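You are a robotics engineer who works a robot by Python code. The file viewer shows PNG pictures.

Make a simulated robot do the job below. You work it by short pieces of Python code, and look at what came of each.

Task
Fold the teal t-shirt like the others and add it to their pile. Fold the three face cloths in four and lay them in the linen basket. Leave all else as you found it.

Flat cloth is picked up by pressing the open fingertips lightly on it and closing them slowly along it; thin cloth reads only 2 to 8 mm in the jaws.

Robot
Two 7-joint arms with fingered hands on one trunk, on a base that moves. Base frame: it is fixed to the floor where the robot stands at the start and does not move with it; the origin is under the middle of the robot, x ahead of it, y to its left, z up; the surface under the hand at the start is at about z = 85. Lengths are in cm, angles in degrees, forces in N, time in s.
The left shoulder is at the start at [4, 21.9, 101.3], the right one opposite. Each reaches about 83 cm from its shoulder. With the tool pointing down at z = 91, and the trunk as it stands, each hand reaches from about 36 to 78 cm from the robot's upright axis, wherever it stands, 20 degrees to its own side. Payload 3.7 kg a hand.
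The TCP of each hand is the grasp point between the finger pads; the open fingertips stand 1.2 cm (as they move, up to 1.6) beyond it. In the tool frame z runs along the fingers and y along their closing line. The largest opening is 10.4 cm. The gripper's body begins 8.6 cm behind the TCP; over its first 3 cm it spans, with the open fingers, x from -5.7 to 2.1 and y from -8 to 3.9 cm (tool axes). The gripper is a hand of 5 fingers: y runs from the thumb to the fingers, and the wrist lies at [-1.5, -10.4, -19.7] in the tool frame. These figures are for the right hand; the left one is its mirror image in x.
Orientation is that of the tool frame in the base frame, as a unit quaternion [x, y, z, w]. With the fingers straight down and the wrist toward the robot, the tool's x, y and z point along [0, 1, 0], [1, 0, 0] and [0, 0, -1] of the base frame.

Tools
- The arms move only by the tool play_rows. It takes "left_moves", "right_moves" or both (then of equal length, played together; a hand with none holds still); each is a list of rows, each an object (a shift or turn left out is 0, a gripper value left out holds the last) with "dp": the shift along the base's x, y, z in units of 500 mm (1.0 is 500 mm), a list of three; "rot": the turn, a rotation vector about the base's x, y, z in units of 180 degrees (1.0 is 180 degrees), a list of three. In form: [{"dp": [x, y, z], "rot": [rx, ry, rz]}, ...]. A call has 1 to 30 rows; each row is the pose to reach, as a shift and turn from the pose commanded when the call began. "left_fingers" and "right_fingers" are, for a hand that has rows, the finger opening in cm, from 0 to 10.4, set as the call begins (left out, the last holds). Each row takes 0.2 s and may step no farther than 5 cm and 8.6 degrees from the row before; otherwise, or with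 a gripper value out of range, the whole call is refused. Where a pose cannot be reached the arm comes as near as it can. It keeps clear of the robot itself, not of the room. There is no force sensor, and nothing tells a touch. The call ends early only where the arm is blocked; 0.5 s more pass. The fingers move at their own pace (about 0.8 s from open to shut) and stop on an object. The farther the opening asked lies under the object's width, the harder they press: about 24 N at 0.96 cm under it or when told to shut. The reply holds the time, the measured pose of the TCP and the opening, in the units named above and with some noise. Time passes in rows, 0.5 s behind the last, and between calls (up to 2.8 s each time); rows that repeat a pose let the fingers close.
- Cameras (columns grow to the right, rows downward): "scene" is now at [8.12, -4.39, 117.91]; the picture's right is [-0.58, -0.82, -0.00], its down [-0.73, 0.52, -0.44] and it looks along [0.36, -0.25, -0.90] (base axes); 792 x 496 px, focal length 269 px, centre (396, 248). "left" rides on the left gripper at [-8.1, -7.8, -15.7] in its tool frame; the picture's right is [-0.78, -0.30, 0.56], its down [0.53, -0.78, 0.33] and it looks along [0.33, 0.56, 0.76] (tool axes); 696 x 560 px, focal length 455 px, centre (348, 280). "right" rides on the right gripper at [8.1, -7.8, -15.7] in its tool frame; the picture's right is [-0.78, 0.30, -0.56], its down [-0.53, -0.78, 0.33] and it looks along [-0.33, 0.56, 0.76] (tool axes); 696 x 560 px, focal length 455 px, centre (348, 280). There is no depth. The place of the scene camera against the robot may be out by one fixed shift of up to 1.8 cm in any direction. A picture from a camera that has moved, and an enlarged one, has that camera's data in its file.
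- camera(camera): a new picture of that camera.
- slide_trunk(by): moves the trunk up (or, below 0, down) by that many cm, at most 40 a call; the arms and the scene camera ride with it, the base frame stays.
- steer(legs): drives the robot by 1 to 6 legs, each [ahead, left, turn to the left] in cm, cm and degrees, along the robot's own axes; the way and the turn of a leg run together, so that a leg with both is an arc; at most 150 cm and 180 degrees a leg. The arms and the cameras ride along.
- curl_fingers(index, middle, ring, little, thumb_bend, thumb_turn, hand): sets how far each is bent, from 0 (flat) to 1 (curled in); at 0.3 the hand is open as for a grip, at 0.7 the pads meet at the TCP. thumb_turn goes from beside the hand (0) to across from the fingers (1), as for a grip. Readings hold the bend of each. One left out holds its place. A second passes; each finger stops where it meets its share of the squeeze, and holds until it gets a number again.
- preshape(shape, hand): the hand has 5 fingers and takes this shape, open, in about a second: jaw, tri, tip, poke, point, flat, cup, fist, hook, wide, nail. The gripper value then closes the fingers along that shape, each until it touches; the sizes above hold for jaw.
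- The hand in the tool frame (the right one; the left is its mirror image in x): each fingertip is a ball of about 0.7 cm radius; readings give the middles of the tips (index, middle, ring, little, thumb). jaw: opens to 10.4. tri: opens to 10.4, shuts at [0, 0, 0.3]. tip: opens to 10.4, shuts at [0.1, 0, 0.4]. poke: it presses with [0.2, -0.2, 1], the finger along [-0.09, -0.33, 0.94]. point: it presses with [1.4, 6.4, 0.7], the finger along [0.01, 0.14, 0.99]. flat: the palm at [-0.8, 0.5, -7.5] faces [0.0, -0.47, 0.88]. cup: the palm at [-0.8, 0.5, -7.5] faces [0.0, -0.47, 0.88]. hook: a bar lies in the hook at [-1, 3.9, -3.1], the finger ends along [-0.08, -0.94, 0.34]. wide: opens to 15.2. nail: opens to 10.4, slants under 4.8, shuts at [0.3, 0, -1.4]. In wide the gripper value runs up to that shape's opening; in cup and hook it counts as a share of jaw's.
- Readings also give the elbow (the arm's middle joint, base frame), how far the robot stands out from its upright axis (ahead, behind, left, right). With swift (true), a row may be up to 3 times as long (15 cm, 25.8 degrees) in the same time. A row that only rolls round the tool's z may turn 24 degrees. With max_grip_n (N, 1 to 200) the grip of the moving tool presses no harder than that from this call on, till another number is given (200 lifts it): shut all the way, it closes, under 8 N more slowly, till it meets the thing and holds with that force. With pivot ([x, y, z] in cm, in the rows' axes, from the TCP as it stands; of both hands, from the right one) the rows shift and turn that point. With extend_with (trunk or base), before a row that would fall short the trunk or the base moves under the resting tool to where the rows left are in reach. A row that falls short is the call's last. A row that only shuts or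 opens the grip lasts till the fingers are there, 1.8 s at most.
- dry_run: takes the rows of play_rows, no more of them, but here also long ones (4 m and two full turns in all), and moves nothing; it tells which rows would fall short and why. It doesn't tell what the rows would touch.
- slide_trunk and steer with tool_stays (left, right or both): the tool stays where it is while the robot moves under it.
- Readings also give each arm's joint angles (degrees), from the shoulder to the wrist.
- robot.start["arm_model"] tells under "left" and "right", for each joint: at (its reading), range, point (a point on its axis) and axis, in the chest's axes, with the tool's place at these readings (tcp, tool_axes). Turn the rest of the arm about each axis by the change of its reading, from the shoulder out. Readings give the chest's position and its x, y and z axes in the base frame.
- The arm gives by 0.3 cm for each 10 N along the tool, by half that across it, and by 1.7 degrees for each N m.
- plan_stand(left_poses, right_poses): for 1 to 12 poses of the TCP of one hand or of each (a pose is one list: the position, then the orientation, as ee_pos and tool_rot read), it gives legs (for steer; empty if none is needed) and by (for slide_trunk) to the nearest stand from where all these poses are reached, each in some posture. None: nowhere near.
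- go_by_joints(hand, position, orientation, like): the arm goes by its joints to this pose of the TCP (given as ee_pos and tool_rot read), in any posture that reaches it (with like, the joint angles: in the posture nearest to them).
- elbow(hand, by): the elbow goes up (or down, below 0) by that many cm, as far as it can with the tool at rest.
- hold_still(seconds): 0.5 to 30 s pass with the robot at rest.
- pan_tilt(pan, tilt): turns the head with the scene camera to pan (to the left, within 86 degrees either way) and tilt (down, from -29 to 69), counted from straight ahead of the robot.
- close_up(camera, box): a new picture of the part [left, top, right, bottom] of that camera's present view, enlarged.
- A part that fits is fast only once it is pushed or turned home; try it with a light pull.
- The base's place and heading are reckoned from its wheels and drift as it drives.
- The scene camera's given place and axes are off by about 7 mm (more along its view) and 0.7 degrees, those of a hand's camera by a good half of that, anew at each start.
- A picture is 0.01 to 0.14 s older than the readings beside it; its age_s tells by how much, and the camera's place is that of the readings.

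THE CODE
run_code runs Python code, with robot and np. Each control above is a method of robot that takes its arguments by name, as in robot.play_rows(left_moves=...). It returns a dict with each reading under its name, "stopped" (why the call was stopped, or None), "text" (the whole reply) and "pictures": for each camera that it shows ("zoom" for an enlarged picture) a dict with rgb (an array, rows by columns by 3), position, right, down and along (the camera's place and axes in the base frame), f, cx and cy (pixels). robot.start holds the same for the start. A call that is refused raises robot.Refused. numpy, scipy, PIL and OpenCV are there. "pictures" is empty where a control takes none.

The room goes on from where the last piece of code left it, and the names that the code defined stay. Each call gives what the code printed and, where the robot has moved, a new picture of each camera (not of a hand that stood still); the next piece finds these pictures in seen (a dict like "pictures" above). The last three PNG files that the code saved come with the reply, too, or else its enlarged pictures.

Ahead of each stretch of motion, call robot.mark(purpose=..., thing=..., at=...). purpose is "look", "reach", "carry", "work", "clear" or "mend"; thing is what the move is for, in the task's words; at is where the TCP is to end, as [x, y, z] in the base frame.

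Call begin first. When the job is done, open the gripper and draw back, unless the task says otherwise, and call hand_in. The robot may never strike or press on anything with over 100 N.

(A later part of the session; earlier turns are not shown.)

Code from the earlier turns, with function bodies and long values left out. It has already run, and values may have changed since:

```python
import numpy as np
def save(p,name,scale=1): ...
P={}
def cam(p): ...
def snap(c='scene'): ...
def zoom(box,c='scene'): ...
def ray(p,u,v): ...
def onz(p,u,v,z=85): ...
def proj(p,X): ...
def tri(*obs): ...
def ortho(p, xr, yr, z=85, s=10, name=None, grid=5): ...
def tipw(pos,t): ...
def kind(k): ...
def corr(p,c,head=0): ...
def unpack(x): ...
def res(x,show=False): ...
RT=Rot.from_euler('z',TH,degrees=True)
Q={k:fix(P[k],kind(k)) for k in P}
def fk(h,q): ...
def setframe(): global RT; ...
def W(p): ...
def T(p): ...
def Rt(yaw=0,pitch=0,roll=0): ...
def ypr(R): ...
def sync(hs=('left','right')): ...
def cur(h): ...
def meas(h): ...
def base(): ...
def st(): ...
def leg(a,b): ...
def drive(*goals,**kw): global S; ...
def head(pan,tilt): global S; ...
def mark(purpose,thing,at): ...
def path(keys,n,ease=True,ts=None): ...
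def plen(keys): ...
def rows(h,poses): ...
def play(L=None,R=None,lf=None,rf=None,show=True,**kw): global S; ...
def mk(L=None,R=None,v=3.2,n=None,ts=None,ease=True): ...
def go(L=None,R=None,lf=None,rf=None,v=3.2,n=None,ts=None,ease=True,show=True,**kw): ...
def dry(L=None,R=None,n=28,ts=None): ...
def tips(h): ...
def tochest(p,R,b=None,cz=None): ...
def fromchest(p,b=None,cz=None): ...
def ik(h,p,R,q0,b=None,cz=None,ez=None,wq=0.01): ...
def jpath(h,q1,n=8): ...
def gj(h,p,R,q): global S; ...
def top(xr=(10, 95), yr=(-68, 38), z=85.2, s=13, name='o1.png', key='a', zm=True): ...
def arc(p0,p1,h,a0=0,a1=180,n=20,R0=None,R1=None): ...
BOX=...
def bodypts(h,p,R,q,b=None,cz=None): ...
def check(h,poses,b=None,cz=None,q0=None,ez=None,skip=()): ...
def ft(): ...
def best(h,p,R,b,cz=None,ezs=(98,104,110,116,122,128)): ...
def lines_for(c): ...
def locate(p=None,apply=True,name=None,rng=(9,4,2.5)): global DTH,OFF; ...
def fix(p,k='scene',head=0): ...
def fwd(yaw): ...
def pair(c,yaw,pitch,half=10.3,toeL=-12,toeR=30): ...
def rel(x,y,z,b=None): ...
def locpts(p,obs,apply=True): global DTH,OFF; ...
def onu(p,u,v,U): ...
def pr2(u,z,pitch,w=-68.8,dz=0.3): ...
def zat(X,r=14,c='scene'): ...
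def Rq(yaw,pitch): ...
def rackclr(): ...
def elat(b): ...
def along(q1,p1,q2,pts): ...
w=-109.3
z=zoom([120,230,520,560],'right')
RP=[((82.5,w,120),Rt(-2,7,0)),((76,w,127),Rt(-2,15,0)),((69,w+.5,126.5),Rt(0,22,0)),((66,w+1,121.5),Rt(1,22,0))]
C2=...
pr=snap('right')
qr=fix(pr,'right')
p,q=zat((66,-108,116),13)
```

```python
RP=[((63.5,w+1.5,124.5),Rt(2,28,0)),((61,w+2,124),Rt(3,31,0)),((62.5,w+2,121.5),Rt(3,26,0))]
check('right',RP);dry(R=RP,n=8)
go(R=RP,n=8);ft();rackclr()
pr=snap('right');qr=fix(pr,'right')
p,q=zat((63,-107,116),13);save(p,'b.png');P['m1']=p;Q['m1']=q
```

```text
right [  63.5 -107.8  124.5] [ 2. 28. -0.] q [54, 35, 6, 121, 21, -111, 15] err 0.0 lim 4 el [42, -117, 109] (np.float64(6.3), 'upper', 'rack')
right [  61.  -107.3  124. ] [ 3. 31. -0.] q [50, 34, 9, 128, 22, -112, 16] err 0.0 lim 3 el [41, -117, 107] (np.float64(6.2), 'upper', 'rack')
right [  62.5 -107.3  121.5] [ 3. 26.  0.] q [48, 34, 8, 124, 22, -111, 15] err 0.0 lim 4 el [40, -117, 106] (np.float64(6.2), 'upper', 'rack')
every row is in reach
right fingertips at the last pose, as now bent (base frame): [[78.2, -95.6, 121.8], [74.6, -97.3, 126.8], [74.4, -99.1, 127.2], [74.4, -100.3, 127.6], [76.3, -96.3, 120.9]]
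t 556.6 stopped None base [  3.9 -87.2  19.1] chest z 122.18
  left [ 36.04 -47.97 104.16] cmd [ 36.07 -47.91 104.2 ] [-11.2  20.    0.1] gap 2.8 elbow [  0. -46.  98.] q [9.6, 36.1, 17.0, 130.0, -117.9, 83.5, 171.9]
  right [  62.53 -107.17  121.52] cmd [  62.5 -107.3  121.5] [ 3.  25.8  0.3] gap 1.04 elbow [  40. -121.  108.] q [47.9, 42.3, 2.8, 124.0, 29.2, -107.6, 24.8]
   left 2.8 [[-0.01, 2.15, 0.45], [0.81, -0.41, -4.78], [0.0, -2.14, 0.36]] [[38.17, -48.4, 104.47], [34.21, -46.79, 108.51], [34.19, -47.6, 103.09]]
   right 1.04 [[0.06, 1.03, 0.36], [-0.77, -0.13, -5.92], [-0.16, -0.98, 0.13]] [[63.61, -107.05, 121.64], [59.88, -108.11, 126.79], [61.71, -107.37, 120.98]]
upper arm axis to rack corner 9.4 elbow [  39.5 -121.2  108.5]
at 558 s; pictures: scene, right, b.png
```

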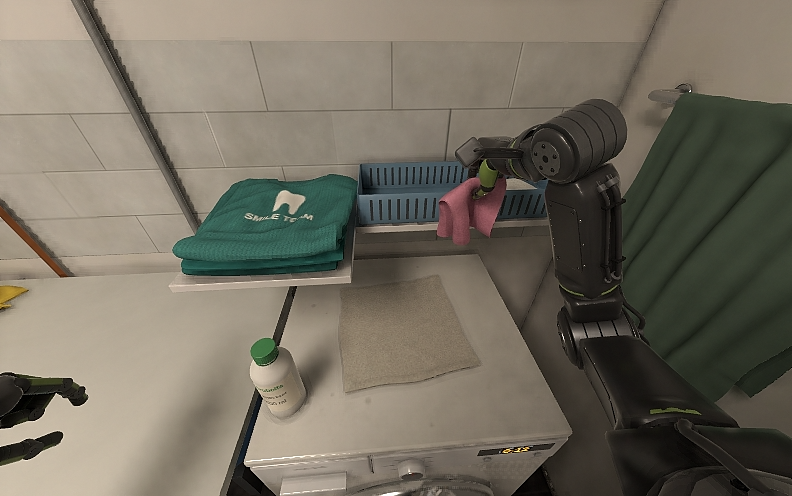

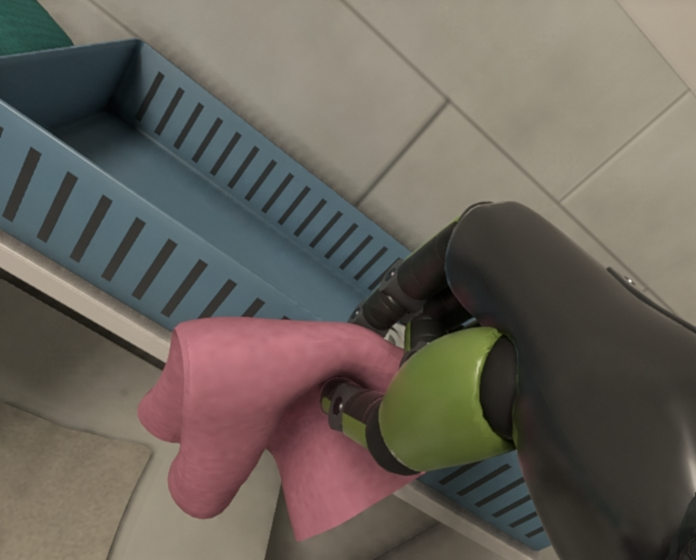

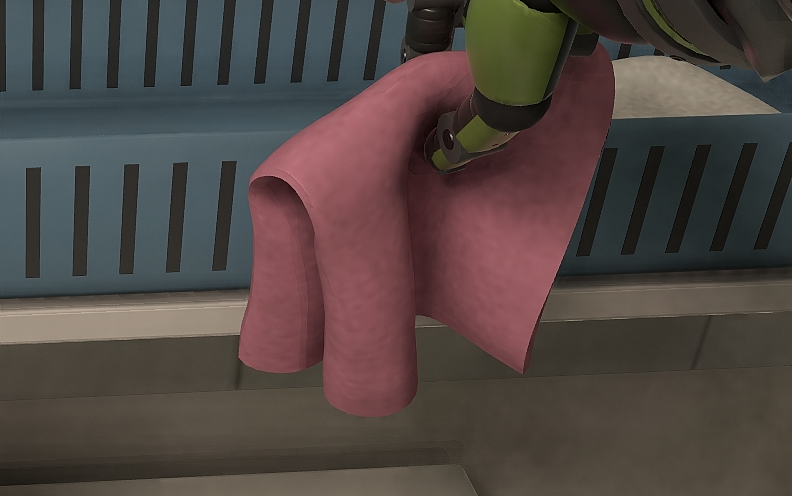

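```python
C2=[((69,w,120.5),Rt(-1,17,0)),((73.3,w,119.9),Rt(-2,10,0)),((76.2,w,117.3),Rt(-2,3,0)),((78.2,w,114.7),Rt(-2,0,0)),((80.5,w,113.5),Rt(-2,0,0)),((83.4,w,113.3),Rt(-2,2,0))]
mark('carry','pink face cloth',(83.4,w,113.3))
go(R=C2,n=19);ft();rackclr()
pr=snap('right');qr=fix(pr,'right')
p,q=zat((80,-109,114),13);save(p,'b.png')
ortho(qr,(70,93),(-125,-96),z=112,s=28,name='o1.png')
```

```text
t 561.9 stopped None base [  3.9 -87.2  19.1] chest z 122.27
  left [ 36.03 -47.94 104.15] cmd [ 36.07 -47.91 104.2 ] [-11.2  20.    0.1] gap 2.8 elbow [ -0. -45.  98.] q [9.5, 36.1, 17.1, 130.1, -117.9, 83.5, 172.0]
  right [  83.32 -109.17  113.35] cmd [  83.4 -109.3  113.3] [-1.9  1.7  0.1] gap 1.08 elbow [  46. -112.  119.] q [80.0, 30.1, -17.0, 43.1, 20.8, -82.6, 7.0]
   left 2.8 [[-0.01, 2.15, 0.45], [0.81, -0.41, -4.78], [0.0, -2.14, 0.36]] [[38.16, -48.37, 104.46], [34.2, -46.76, 108.5], [34.18, -47.57, 103.08]]
   right 1.08 [[0.12, 1.06, 0.28], [-0.77, -0.13, -5.92], [-0.21, -1.07, 0.15]] [[84.39, -109.08, 113.1], [82.99, -109.94, 119.26], [82.25, -109.34, 113.17]]
upper arm axis to rack corner 12.7 elbow [  45.7 -112.4  119.4]
at 562 s; pictures: scene, right, b.png, o1.png
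```

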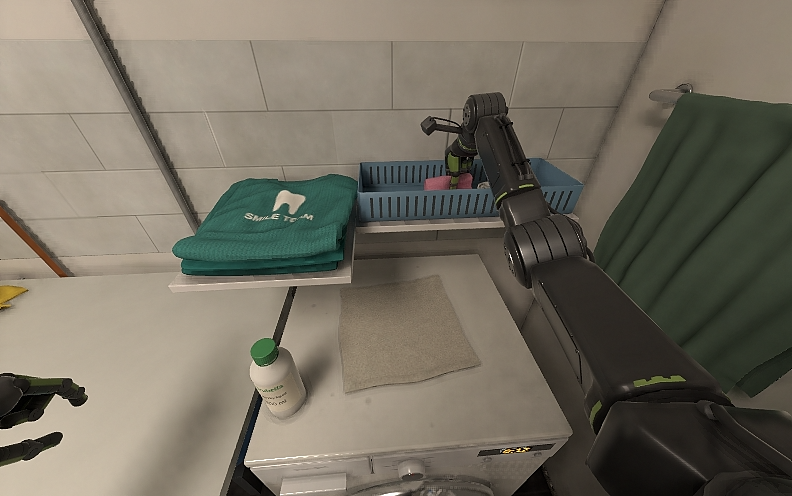

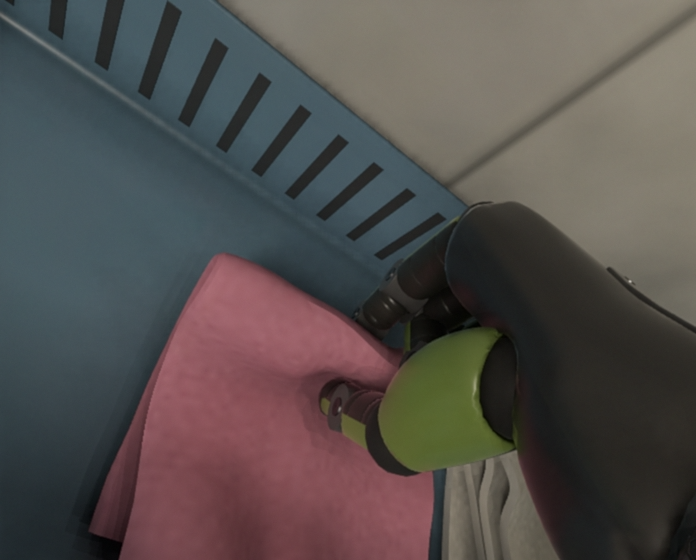

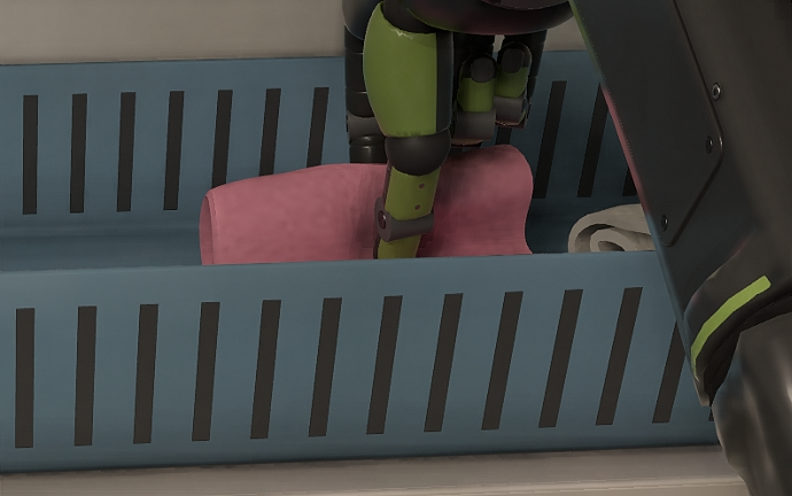

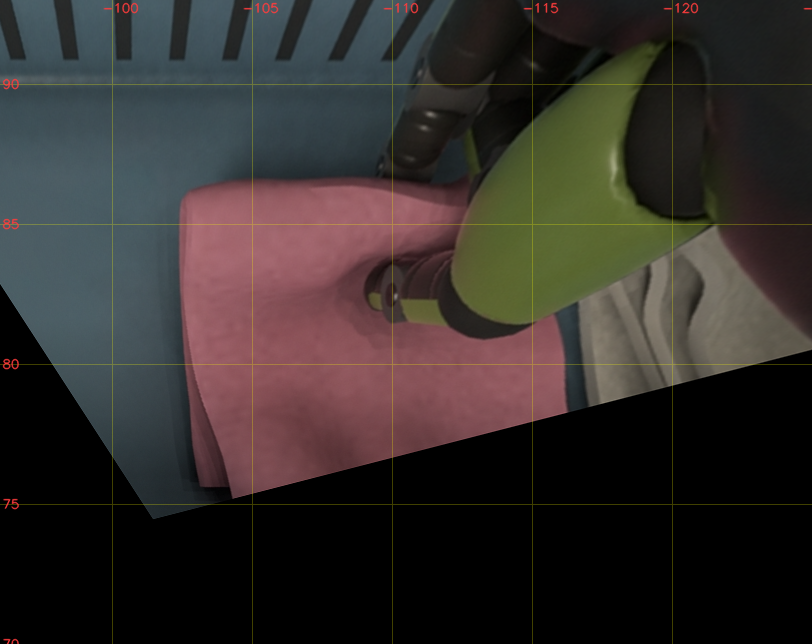

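```python
mark('clear','pink face cloth',(80,w,124))
go(R=[((84.4,w,113.6),Rt(-2,3,0))],rf=3.6,n=3,ease=False,show=False)
go(R=[((85.3,w,115.2),Rt(-2,6,0)),((85.4,w,117.3),Rt(-2,8,0)),((82,w-1,121.5),Rt(-2,7,0)),((77,w-3,124.5),Rt(-2,6,0))],n=11);ft();rackclr()
pr=snap('right');qr=fix(pr,'right')
ortho(qr,(68,94),(-140,-92),z=111.5,s=20,name='o1.png')
```

```text
t 565.5 stopped None base [  3.9 -87.2  19.1] chest z 122.27
  left [ 36.04 -47.96 104.16] cmd [ 36.07 -47.91 104.2 ] [-11.2  20.    0.1] gap 2.8 elbow [  0. -45.  98.] q [9.5, 36.1, 17.1, 130.1, -117.9, 83.5, 171.9]
  right [  77.08 -112.32  124.56] cmd [  77.  -112.3  124.5] [-2.   6.   0.3] gap 3.6 elbow [  45. -116.  121.] q [82.7, 36.2, -13.8, 63.2, 22.6, -100.3, 7.5]
   left 2.8 [[-0.01, 2.15, 0.45], [0.81, -0.41, -4.78], [0.0, -2.14, 0.36]] [[38.17, -48.39, 104.47], [34.21, -46.78, 108.51], [34.19, -47.59, 103.09]]
   right 3.6 [[0.0, 2.48, 0.34], [-0.79, -0.43, -4.71], [-0.02, -2.6, 0.28]] [[79.58, -112.4, 124.48], [76.13, -113.1, 129.19], [74.53, -112.24, 124.01]]
upper arm axis to rack corner 11.8 elbow [  45.3 -115.8  120.6]
at 566 s; pictures: scene, right, o1.png
```

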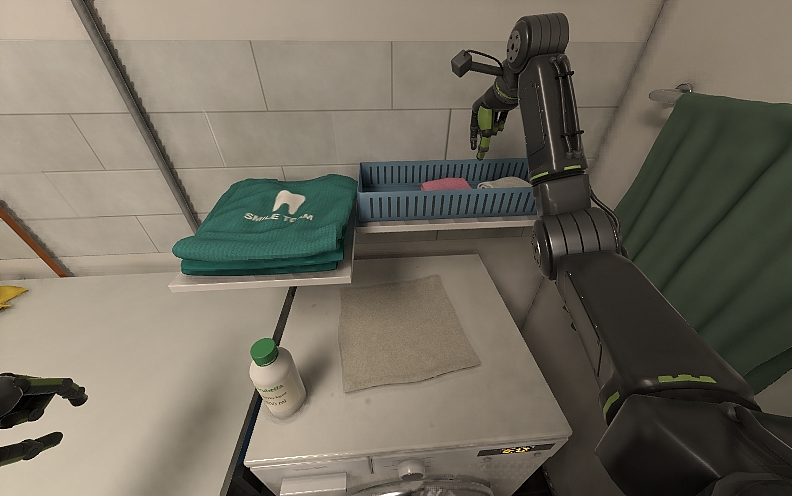

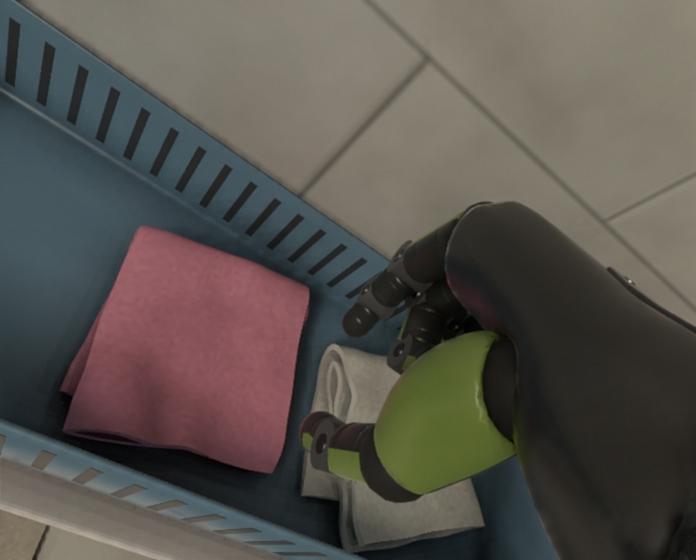

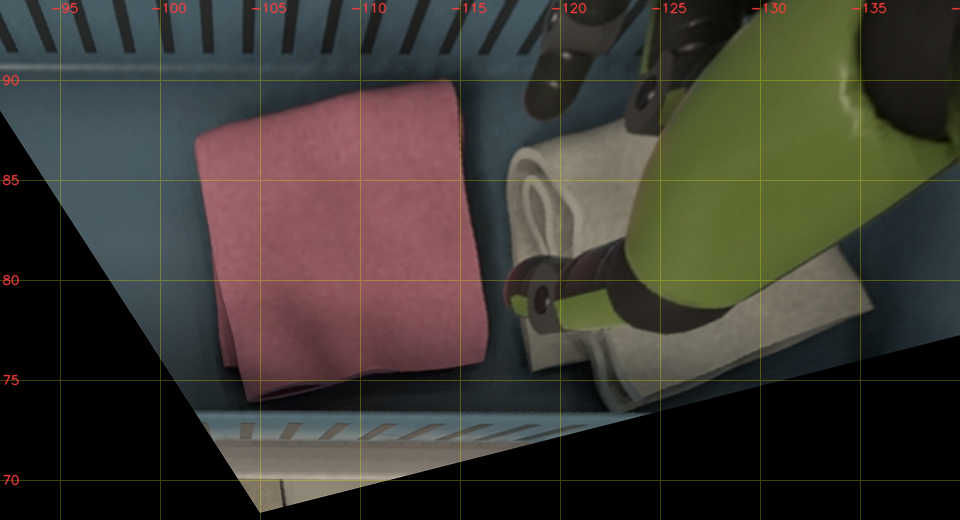

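```python
z=zoom([280,330,520,560],'right');save(z,'a.png');P['w1']=z;Q['w1']=fix(z,'right')
p,q=zat((82,-122,113),11);save(p,'b.png');P['w2']=p;Q['w2']=q
```

```text
at 566 s; pictures: a.png, b.png
```

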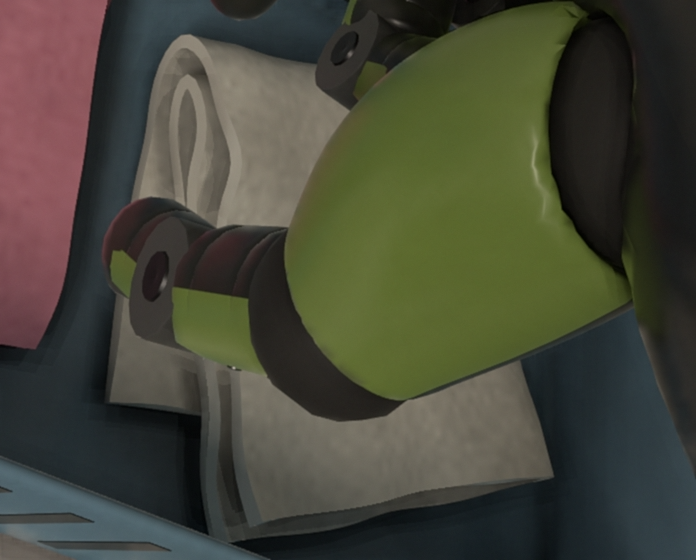

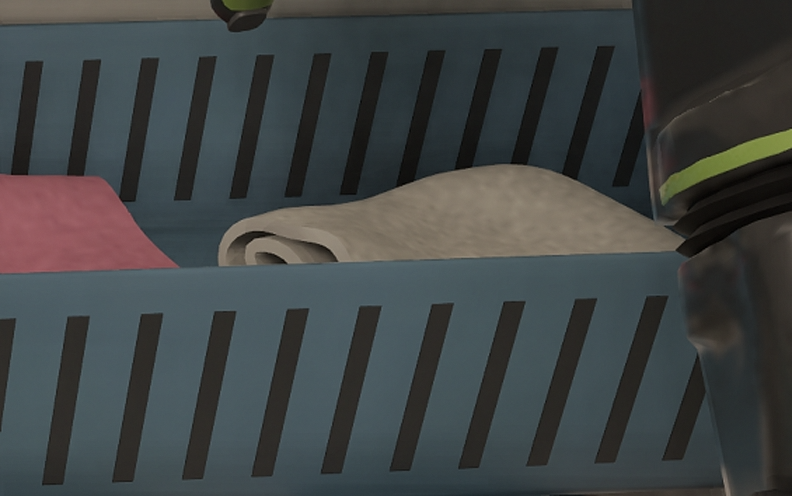

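```python
for k in('bfront','bback'):
    lo,hi=BOX[k];BOX[k]=([lo[0]+(1 if k=='bfront' else .5),lo[1],lo[2]],[hi[0]+(1 if k=='bfront' else .5),hi[1],hi[2]])
qw=Q['w1']
print('top edge',[onz(qw,*pp,z).tolist() for pp,z in[((258,522),112),((238,400),112),((222,200),112.5),((238,160),113)]])
print('near edge',[onz(qw,*pp,112).tolist() for pp in[(400,490),(552,476)]])
RW=Rt(10,5,0);tw=np.array([80.6,-124,112.6])
A=[((79.8,-121,120),Rt(6,5,0)),((80.6,-124,116),RW),(tw,RW)]
B=[((79.8,-123,121),Rt(8,9,0)),((74,-117,129),Rt(8,20,0)),((65,-107,133),Rt(8,32,0)),((58.5,-100,134),Rt(8,42,0))]
check('right',A+B);dry(R=A+B,n=30);print(rel(46,-30,134))
```

```text
top edge [[74.0, -123.6, 112.0], [76.7, -122.2, 112.0], [81.5, -120.0, 112.5], [82.6, -120.0, 113.0]]
near edge [[76.2, -128.5, 112.0], [78.4, -135.0, 112.0]]
right [  79.8 -121.   120. ] [6. 5. 0.] q [84, 42, -10, 44, 29, -88, -13] err 0.0 lim 27 el [44, -119, 122] (np.float64(6.0), 'upper', 'rack')
right [  80.6 -124.   116. ] [10.  5.  0.] q [83, 44, -8, 36, 32, -82, -23] err 0.0 lim 33 el [44, -120, 122] (np.float64(5.6), 'upper', 'rack')
right [  80.6 -124.   112.6] [10.  5.  0.] q [76, 45, -6, 40, 35, -80, -22] err 0.0 lim 35 el [43, -120, 119] (np.float64(2.6), 'thumbbase', 'bfront')
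right [  79.8 -123.   121. ] [8. 9. 0.] q [84, 44, -8, 45, 32, -86, -17] err 0.0 lim 29 el [44, -120, 122] (np.float64(5.6), 'upper', 'rack')
right [  74 -117  129] [ 8. 20.  0.] q [75, 44, -1, 77, 34, -97, -3] err 0.0 lim 18 el [43, -120, 118] (np.float64(5.4), 'upper', 'rack')
right [  65 -107  133] [ 8. 32. -0.] q [70, 38, 0, 110, 30, -108, 14] err 0.0 lim 7 el [44, -117, 116] (np.float64(6.3), 'upper', 'rack')
right [  58.5 -100.   134. ] [ 8. 42.  0.] q [69, 33, -7, 129, 22, -115, 24] err 0.0 lim 0 el [45, -114, 115] (np.float64(7.3), 'upper', 'rack')
every row is in reach
right fingertips at the last pose, as now bent (base frame): [[74.1, -88.8, 135.4], [69.0, -91.2, 137.3], [68.8, -93.0, 137.7], [68.6, -94.3, 138.1], [70.4, -89.9, 132.1]]
[  57.21194765 -100.50289239  134.        ]
at 566 s; pictures: scene
```

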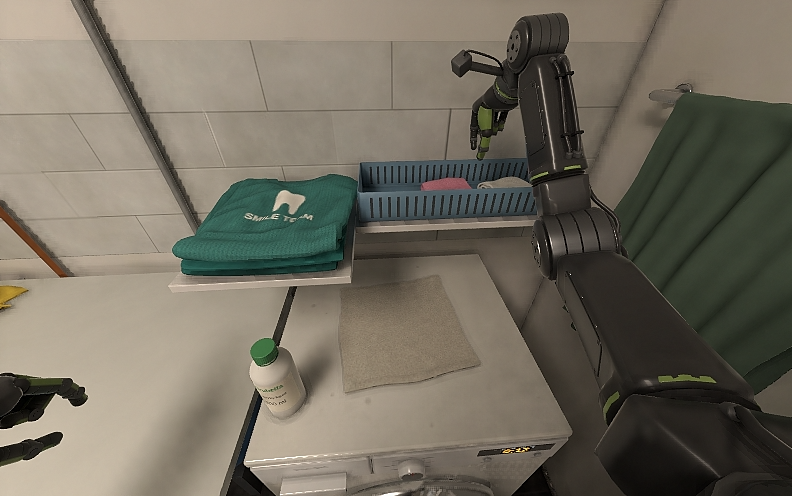

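```python
RW=Rt(12,5,0);tw=np.array([80.7,-123.4,112.7])
A=[((79.8,-120.5,121),Rt(7,5,0)),((80.7,-123.3,116),RW),(tw,RW)]
mark('mend','white face cloth',tw)
go(R=A,rf=4.6,n=11);ft();rackclr()
pr=snap('right');qr=fix(pr,'right')
p,q=zat((80,-123,114),11);save(p,'b.png')
```

```text
t 568.1 stopped None base [  3.9 -87.2  19.1] chest z 122.22
  left [ 36.   -47.96 104.18] cmd [ 36.07 -47.91 104.2 ] [-11.2  20.    0.1] gap 2.8 elbow [  0. -45.  98.] q [9.5, 36.1, 17.1, 130.1, -117.9, 83.5, 171.9]
  right [  80.7  -123.31  113.06] cmd [  80.7 -123.4  112.7] [12.   5.1  0.5] gap 4.52 elbow [  44. -120.  119.] q [77.0, 44.2, -6.0, 40.3, 35.4, -81.2, -23.1]
   left 2.8 [[-0.01, 2.15, 0.45], [0.81, -0.41, -4.78], [0.0, -2.14, 0.36]] [[38.13, -48.39, 104.49], [34.17, -46.78, 108.53], [34.15, -47.6, 103.11]]
   right 4.52 [[0.01, 3.0, 0.44], [-0.79, -0.43, -4.71], [0.02, -2.93, 0.32]] [[83.66, -122.67, 112.89], [80.04, -124.3, 117.71], [77.86, -123.89, 112.48]]
upper arm axis to rack corner 10.4 elbow [  43.6 -120.1  119.1]
at 568 s; pictures: scene, right, b.png
```

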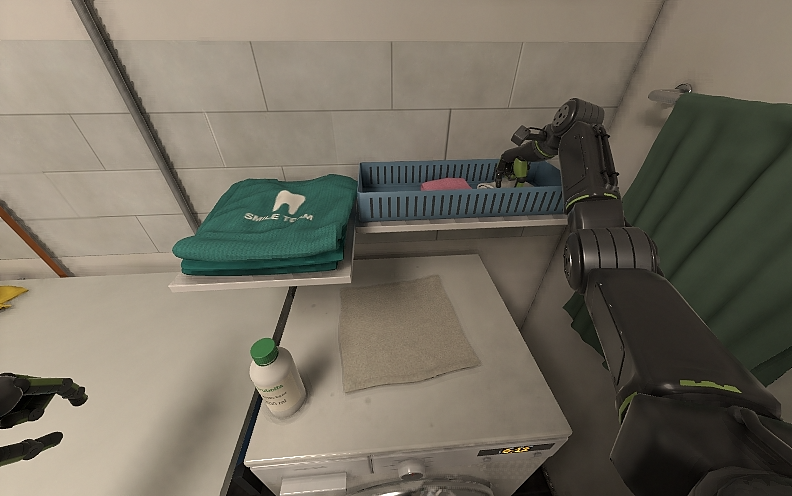

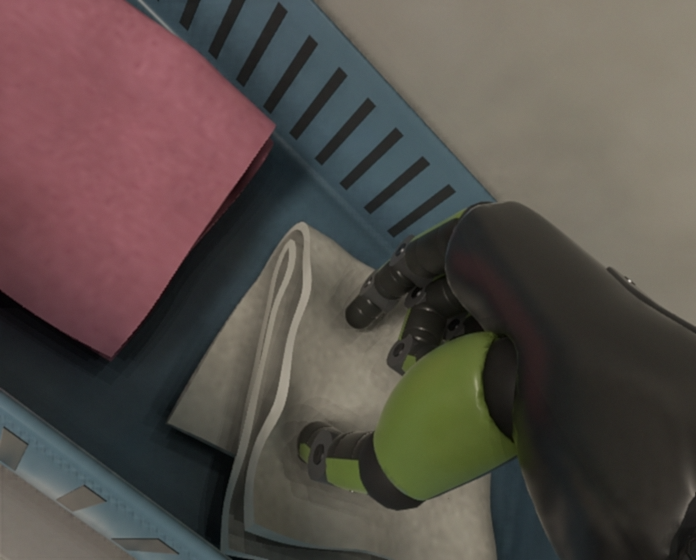

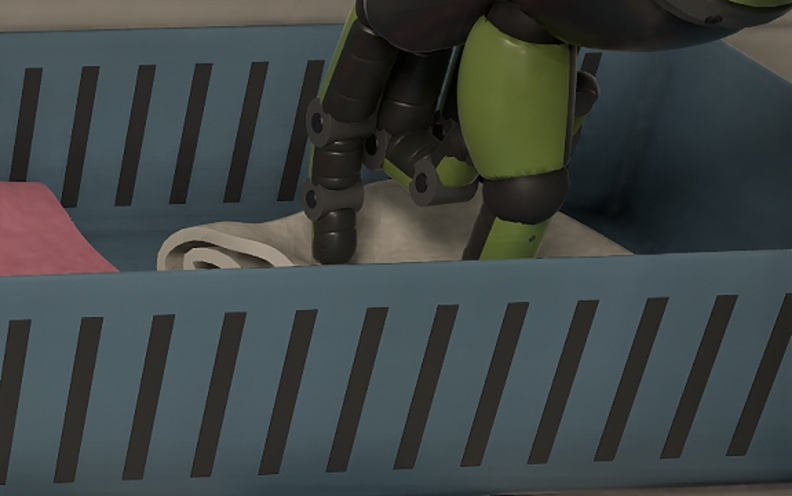

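```python
go(R=[(tw+[0,0,.1],RW)],rf=0,n=6,ease=False,max_grip_n=7.9,show=False);ft()
go(R=[(tw+[0,0,.5],RW)],rf=0,n=2,ease=False,max_grip_n=10.5,show=False);ft()
go(R=[((80.2,-124,121),Rt(10,8,0))],n=7);ft();rackclr()
p,q=zat((80,-123,117),12);save(p,'b.png')
```

```text
left 2.8 [[-0.01, 2.15, 0.45], [0.81, -0.41, -4.78], [0.0, -2.14, 0.36]] [[38.14, -48.37, 104.47], [34.18, -46.76, 108.51], [34.16, -47.57, 103.09]]
   right 0.27 [[0.09, 0.78, 0.5], [-0.79, -0.43, -4.71], [-0.04, -1.89, 0.39]] [[81.53, -123.12, 112.66], [80.09, -124.37, 117.74], [78.95, -123.8, 112.53]]
   left 2.8 [[-0.01, 2.15, 0.45], [0.81, -0.41, -4.78], [0.0, -2.14, 0.36]] [[38.2, -48.41, 104.48], [34.24, -46.8, 108.52], [34.21, -47.62, 103.1]]
   right 0.23 [[0.53, 0.32, 0.38], [-0.9, -0.31, -5.61], [-0.03, -1.56, 0.28]] [[80.96, -122.79, 112.88], [80.14, -124.49, 118.78], [79.23, -123.73, 112.81]]
t 573.1 stopped None base [  3.9 -87.2  19.1] chest z 122.2
  left [ 36.07 -48.01 104.17] cmd [ 36.07 -47.91 104.2 ] [-11.2  20.    0.1] gap 2.8 elbow [  0. -45.  98.] q [9.5, 36.1, 17.1, 130.1, -117.9, 83.5, 171.9]
  right [  80.24 -124.04  121.08] cmd [  80.2 -124.   121. ] [9.9 7.7 0.3] gap 0.22 elbow [  44. -120.  124.] q [89.0, 44.0, -9.0, 37.2, 31.3, -84.8, -22.0]
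   left 2.8 [[-0.01, 2.15, 0.45], [0.81, -0.41, -4.78], [0.0, -2.14, 0.36]] [[38.2, -48.44, 104.48], [34.24, -46.83, 108.52], [34.22, -47.64, 103.1]]
   right 0.22 [[0.53, 0.32, 0.38], [-0.84, -0.33, -5.81], [-0.03, -1.56, 0.28]] [[80.51, -123.45, 120.75], [79.3, -125.09, 126.79], [78.76, -124.33, 120.59]]
upper arm axis to rack corner 10.5 elbow [  44.1 -120.   123.9]
at 574 s; pictures: scene, right, b.png
```

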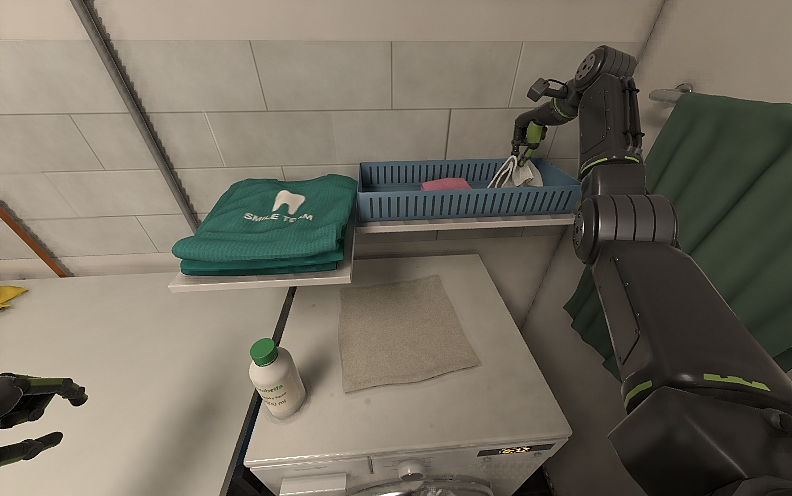

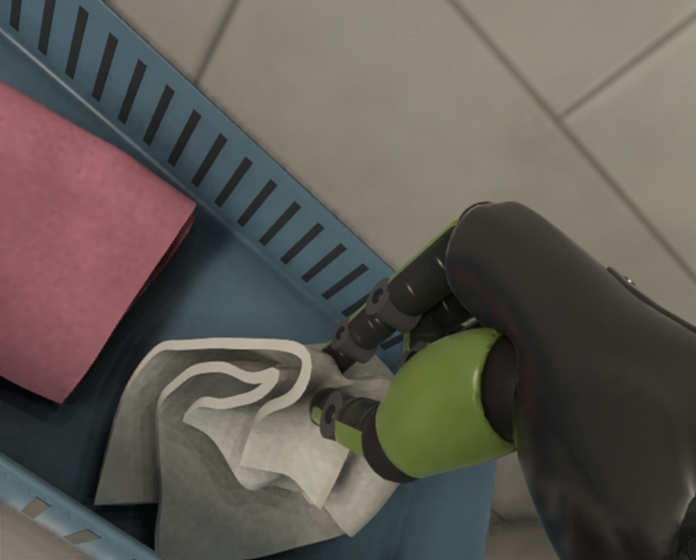

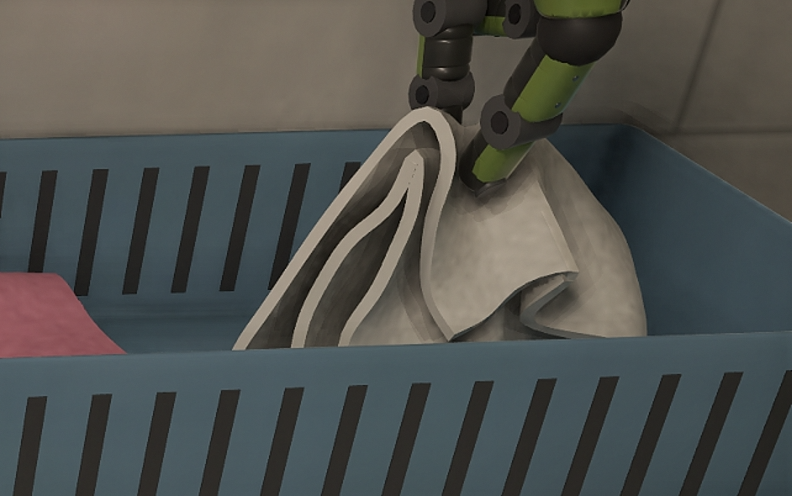

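```python
B=[((78.5,-123.5,128),Rt(9,15,0)),((73,-120,133),Rt(8,24,0)),((66,-110,133),Rt(8,33,0)),((60,-101,130),Rt(8,38,0))]
check('right',B);dry(R=B,n=14)
```

```text
right [  78.5 -123.5  128. ] [ 9. 15.  0.] q [90, 45, -7, 47, 32, -88, -18] err 0.0 lim 27 el [43, -120, 124] (np.float64(5.4), 'upper', 'rack')
right [  73 -120  133] [ 8. 24.  0.] q [80, 47, 0, 75, 34, -97, -7] err 0.0 lim 18 el [43, -121, 120] (np.float64(5.1), 'upper', 'rack')
right [  66 -110  133] [ 8. 33.  0.] q [68, 40, 4, 107, 31, -105, 10] err 0.0 lim 10 el [43, -119, 115] (np.float64(5.9), 'upper', 'rack')
right [  60 -101  130] [ 8. 38.  0.] q [62, 33, -3, 128, 23, -112, 22] err 0.0 lim 3 el [44, -115, 112] (np.float64(7.0), 'upper', 'rack')
every row is in reach
right fingertips at the last pose, as now bent (base frame): [[74.0, -89.5, 129.9], [70.3, -92.0, 134.5], [70.3, -93.9, 135.0], [70.2, -95.1, 135.3], [72.7, -90.4, 128.8]]
at 574 s; pictures: scene
```

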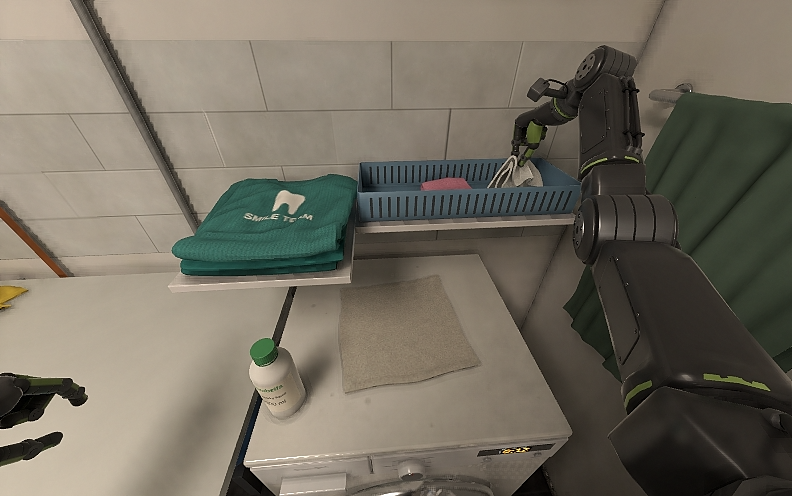

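```python
B=[((78.5,-123.5,128),Rt(9,16,0)),((73.5,-119.5,133),Rt(8,26,0)),((67,-110,133),Rt(8,36,0)),((62,-101,130),Rt(8,42,0))]
mark('mend','white face cloth',(62,-101,130))
go(R=B,n=17,max_grip_n=9.5);ft();rackclr()
p,q=zat((63,-102,118),22);save(p,'b.png')
```

```text
t 578.2 stopped None base [  3.9 -87.2  19.1] chest z 122.25
  left [ 36.03 -47.92 104.14] cmd [ 36.07 -47.91 104.2 ] [-11.2  20.    0.1] gap 2.8 elbow [ -0. -46.  98.] q [9.6, 36.1, 17.0, 130.0, -117.9, 83.5, 171.9]
  right [  61.92 -100.94  130.13] cmd [  62. -101.  130.] [ 8.2 41.8  0.2] gap 0.15 elbow [  42. -117.  111.] q [59.4, 36.8, -5.1, 127.3, 23.0, -103.3, 25.6]
   left 2.8 [[-0.01, 2.15, 0.45], [0.81, -0.41, -4.78], [0.0, -2.14, 0.36]] [[38.17, -48.35, 104.45], [34.2, -46.74, 108.49], [34.18, -47.55, 103.07]]
   right 0.15 [[0.25, 0.44, 0.33], [-0.84, -0.33, -5.81], [-0.2, -1.37, 0.31]] [[62.42, -100.62, 130.18], [57.97, -102.38, 134.24], [61.14, -101.26, 128.99]]
upper arm axis to rack corner 11.2 elbow [  42.5 -117.2  111. ]
at 579 s; pictures: scene, right, b.png
```

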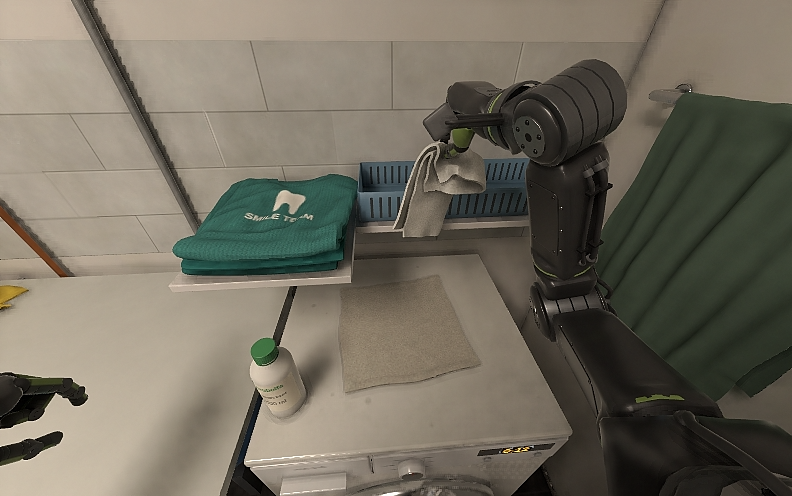

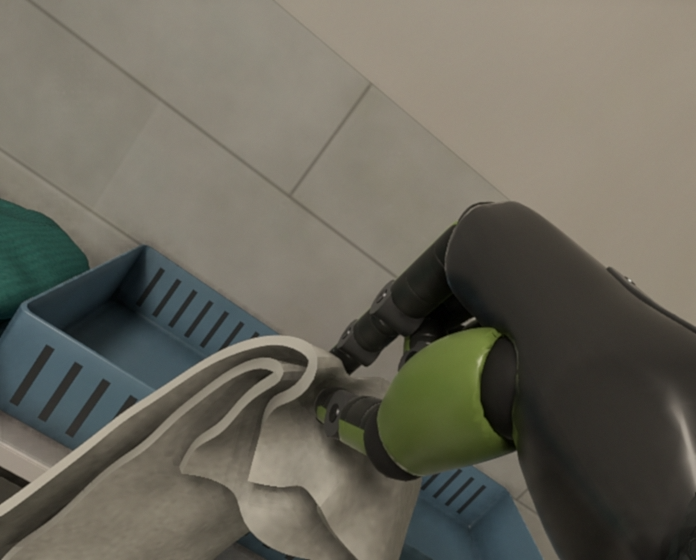

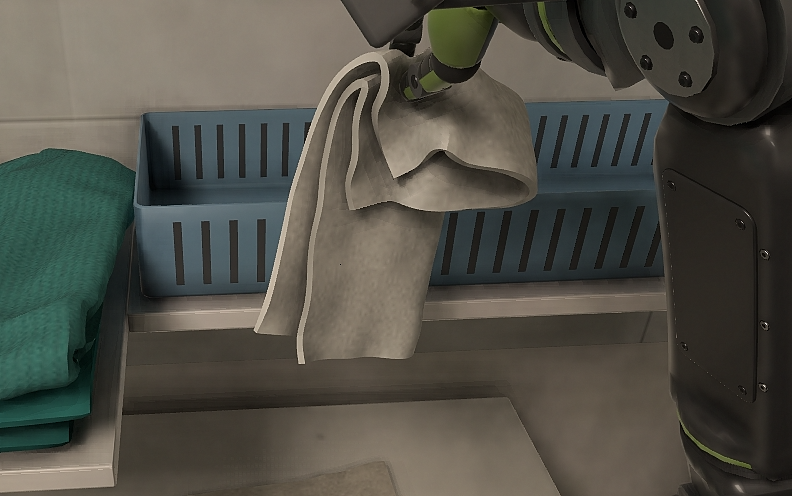

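```python
mark('mend','white face cloth',rel(50.4,-32,130,(-14.6,6,0)))
drive((-12,-70,10),(-14.4,7,0))
head(0,54)
locate(name='a.png');st();ft()
```

```text
[[-11.13, 20.65, -9.07], [4.33, 77.01, -10.0]]
t 585.8 stopped None base [-14.4   7.4  -0.8] chest z 122.21
  left [ 29.02  33.25 104.32] cmd [ 29.02  33.25 104.32] [-31.   20.    0.2] gap 2.8 elbow [-4. 48. 98.] q [9.6, 36.1, 17.0, 130.0, -117.9, 83.5, 172.0]
  right [ 35.7  -25.46 129.93] cmd [ 35.7  -25.46 129.93] [-11.6  41.8   0.2] gap 0.1 elbow [ 12. -34. 111.] q [59.2, 36.8, -5.1, 127.4, 23.0, -103.2, 25.6]
shift [-0.04 -1.64 -1.01] inliers [(0, 57, -0.24), (1, 48, -0.49), (2, 67, 0.25), (3, 86, 0.02), (4, 23, -0.25), (5, 14, -0.24)]
base now [-15.1   7.9   0.2]
t 587.4 stopped None base [-15.1   7.9   0.2] chest z 122.18
  left [ 27.97  34.74 104.22] cmd [ 27.92  34.51 104.32] [-30.   20.    0.2] gap 2.8 elbow [-5. 49. 98.] q [9.6, 36.1, 17.0, 130.0, -117.9, 83.5, 171.9]
  right [ 35.51 -23.83 130.  ] cmd [ 35.63 -24.08 129.93] [-10.6  41.8   0.2] gap 0.1 elbow [ 12. -33. 111.] q [59.2, 36.8, -5.1, 127.3, 23.0, -103.2, 25.6]
   left 2.8 [[-0.01, 2.15, 0.45], [0.81, -0.41, -4.78], [0.0, -2.14, 0.36]] [[29.85, 33.64, 104.53], [26.62, 36.43, 108.58], [26.34, 35.68, 103.15]]
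   right 0.1 [[0.25, 0.44, 0.33], [-0.84, -0.33, -5.81], [-0.22, -1.34, 0.36]] [[36.09, -23.68, 130.05], [31.31, -23.91, 134.11], [34.72, -23.9, 128.84]]
at 588 s; pictures: scene, right, left, a.png
```

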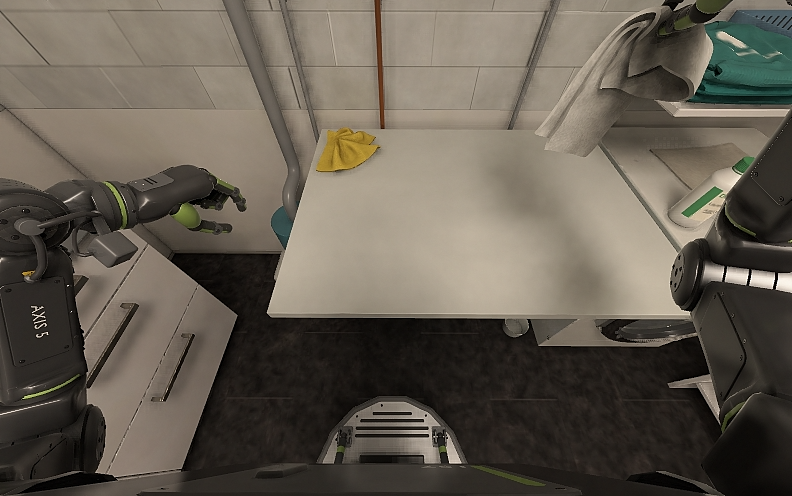

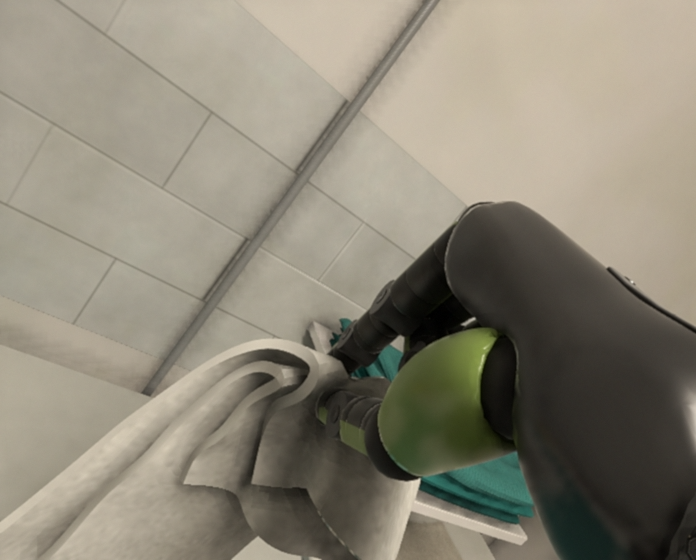

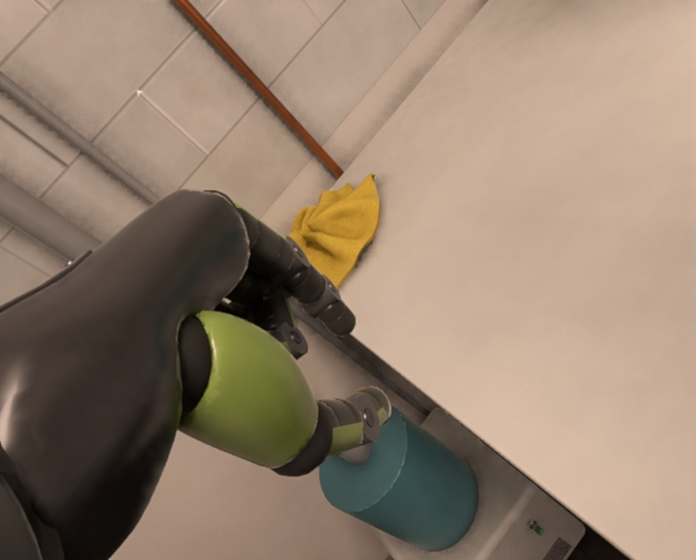

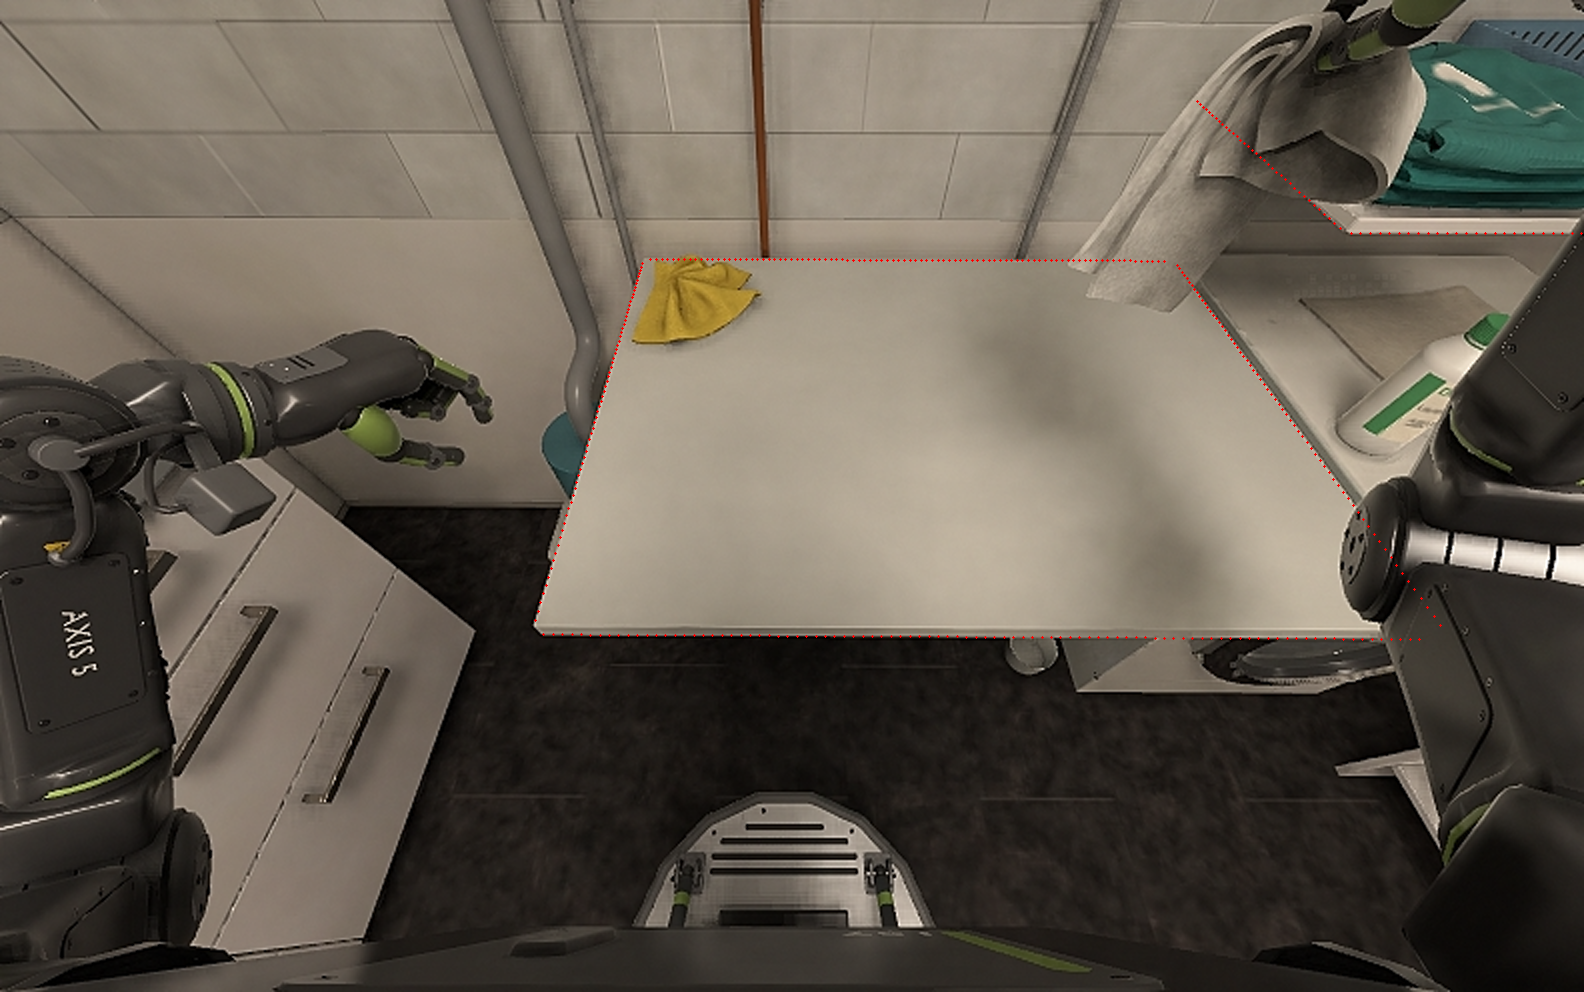

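```python
p,q=zat((39,-19,116),15);save(p,'b.png');P['m1']=p;Q['m1']=q
q0=fix(snap())
for z in(109.5,110.5,111.5): print(onz(q0,534,132,z),onz(q0,543.5,147.5,z),onz(q0,584,156,z))
check('right',[((35.5,-16,128),Rt(-5,37,0)),((35.5,-8,125),Rt(2,32,0))])
check('left',[((35.5,6,106.6),Rt(25,10,-66))],q0=np.array([21.1,10.9,-41.0,125.6,-15.4,-65.9,99.8]))
dry(L=[((32.5,20,105.5),Rt(0,16,-33)),((35.5,6,106.6),Rt(25,10,-66))],n=20)
```

```text
[ 45.5 -20.3 109.5] [ 40.5 -20.5 109.5] [ 38.  -26.9 109.5]
[ 43.8 -19.4 110.5] [ 39.  -19.6 110.5] [ 36.5 -25.8 110.5]
[ 42.2 -18.5 111.5] [ 37.5 -18.7 111.5] [ 35.1 -24.6 111.5]
right [ 35.5 -16.  128. ] [-5. 37.  0.] q [63, 29, -14, 128, 21, -109, 29] err 0.0 lim 6 el [15, -29, 111] (np.float64(20.5), 'elbow', 'table')
right [ 35.5  -8.  125. ] [ 2. 32.  0.] q [63, 21, -22, 127, 20, -112, 32] err 0.0 lim 3 el [17, -25, 111] (np.float64(19.6), 'elbow', 'table')
left [ 35.5   6.  106.6] [ 25.  10. -66.] q [24, 16, -39, 123, -3, -59, 98] err 0.0 lim 21 el [3, 38, 95] (np.float64(12.7), 'elbow', 'table')
left hand would fall short: row 9, 10, 11, 12, 13, 14, 15, 16, 17, 18, 19, 20 (row 9: the arm would meet the robot's body; short by 1.9 cm and 5.0 degrees; another posture of the arm reaches the last pose; with extend_with the robot looks for a place from which the rows are in reach)
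left fingertips at the last pose, as now bent (base frame): [[35.9, 11.7, 106.6], [30.8, 14.5, 107.6], [30.0, 15.6, 106.3], [29.5, 16.5, 105.5], [32.4, 9.5, 106.0]]
at 588 s; pictures: scene, b.png
```

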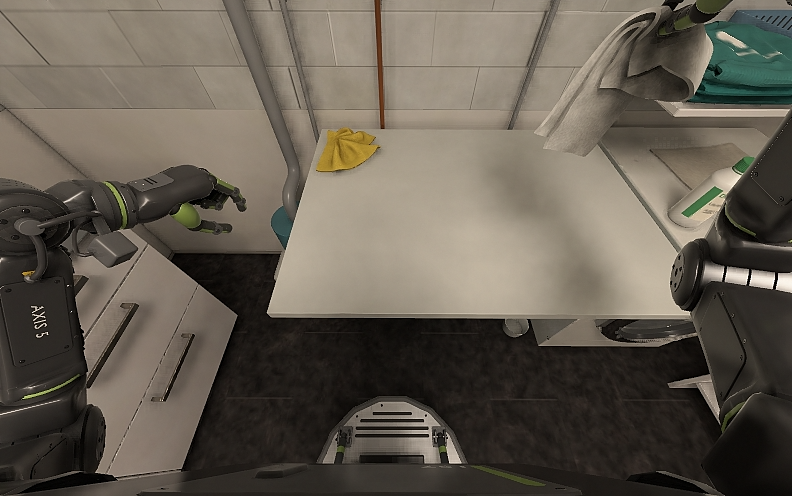

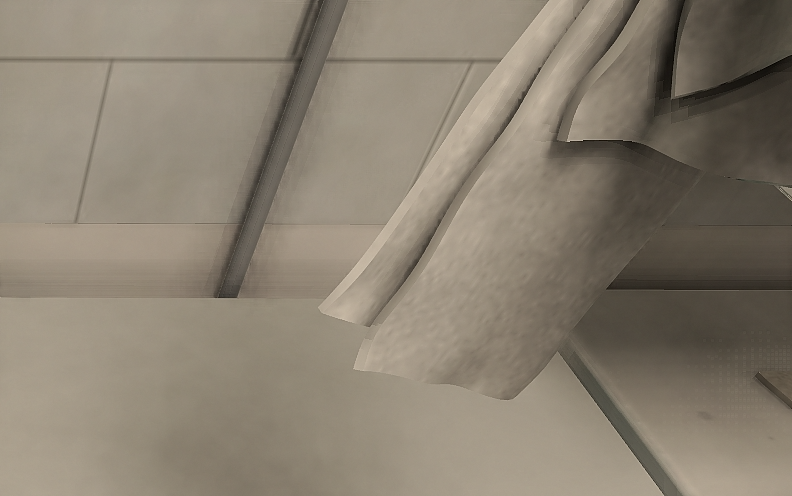

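```python
RL=Rt(24,10,-66);pre=np.array([35,7,106.8])
mark('reach','white face cloth corner',pre)
S=robot.go_by_joints(hand='left',position=[float(v) for v in W(pre)],orientation=[float(v) for v in (RT*RL).as_quat()],like=[24,16,-39,123,-3,-59,98]);sync(('left',));print(S['stopped'])
mark('mend','white face cloth',(34.5,-8,125))
go(R=[((35,-16,128),Rt(-5,39,0)),((34.5,-8,125),Rt(2,36,0))],n=9);ft()
pl=snap('left');ql=fix(pl,'left');save(pl,'c.png')
p,q=zat((38,-1,108),12);save(p,'b.png');P['m1']=p;Q['m1']=q
```

```text
None
t 595.2 stopped None base [-15.1   7.9   0.2] chest z 122.16
  left [ 34.99   7.12 106.86] cmd [ 35.2    6.94 106.78] [ 23.8   9.8 -66. ] gap 2.8 elbow [ 11.  48. 108.] q [55.5, 38.7, -74.7, 125.7, -5.9, -60.1, 139.0]
  right [ 34.39  -7.88 125.  ] cmd [ 34.5  -8.  125. ] [ 2.4 36.1 -0.1] gap 0.1 elbow [ 16. -25. 110.] q [61.8, 21.6, -22.8, 132.3, 17.6, -111.0, 33.6]
   left 2.8 [[-0.01, 2.15, 0.45], [0.81, -0.41, -4.78], [0.0, -2.14, 0.36]] [[37.12, 7.61, 107.06], [32.53, 11.17, 107.98], [33.21, 5.98, 106.35]]
   right 0.1 [[0.25, 0.44, 0.33], [-0.84, -0.33, -5.81], [-0.26, -1.36, 0.25]] [[34.93, -7.61, 124.99], [30.74, -8.87, 129.5], [33.45, -8.18, 124.0]]
at 597 s; pictures: scene, right, left, c.png, b.png
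```

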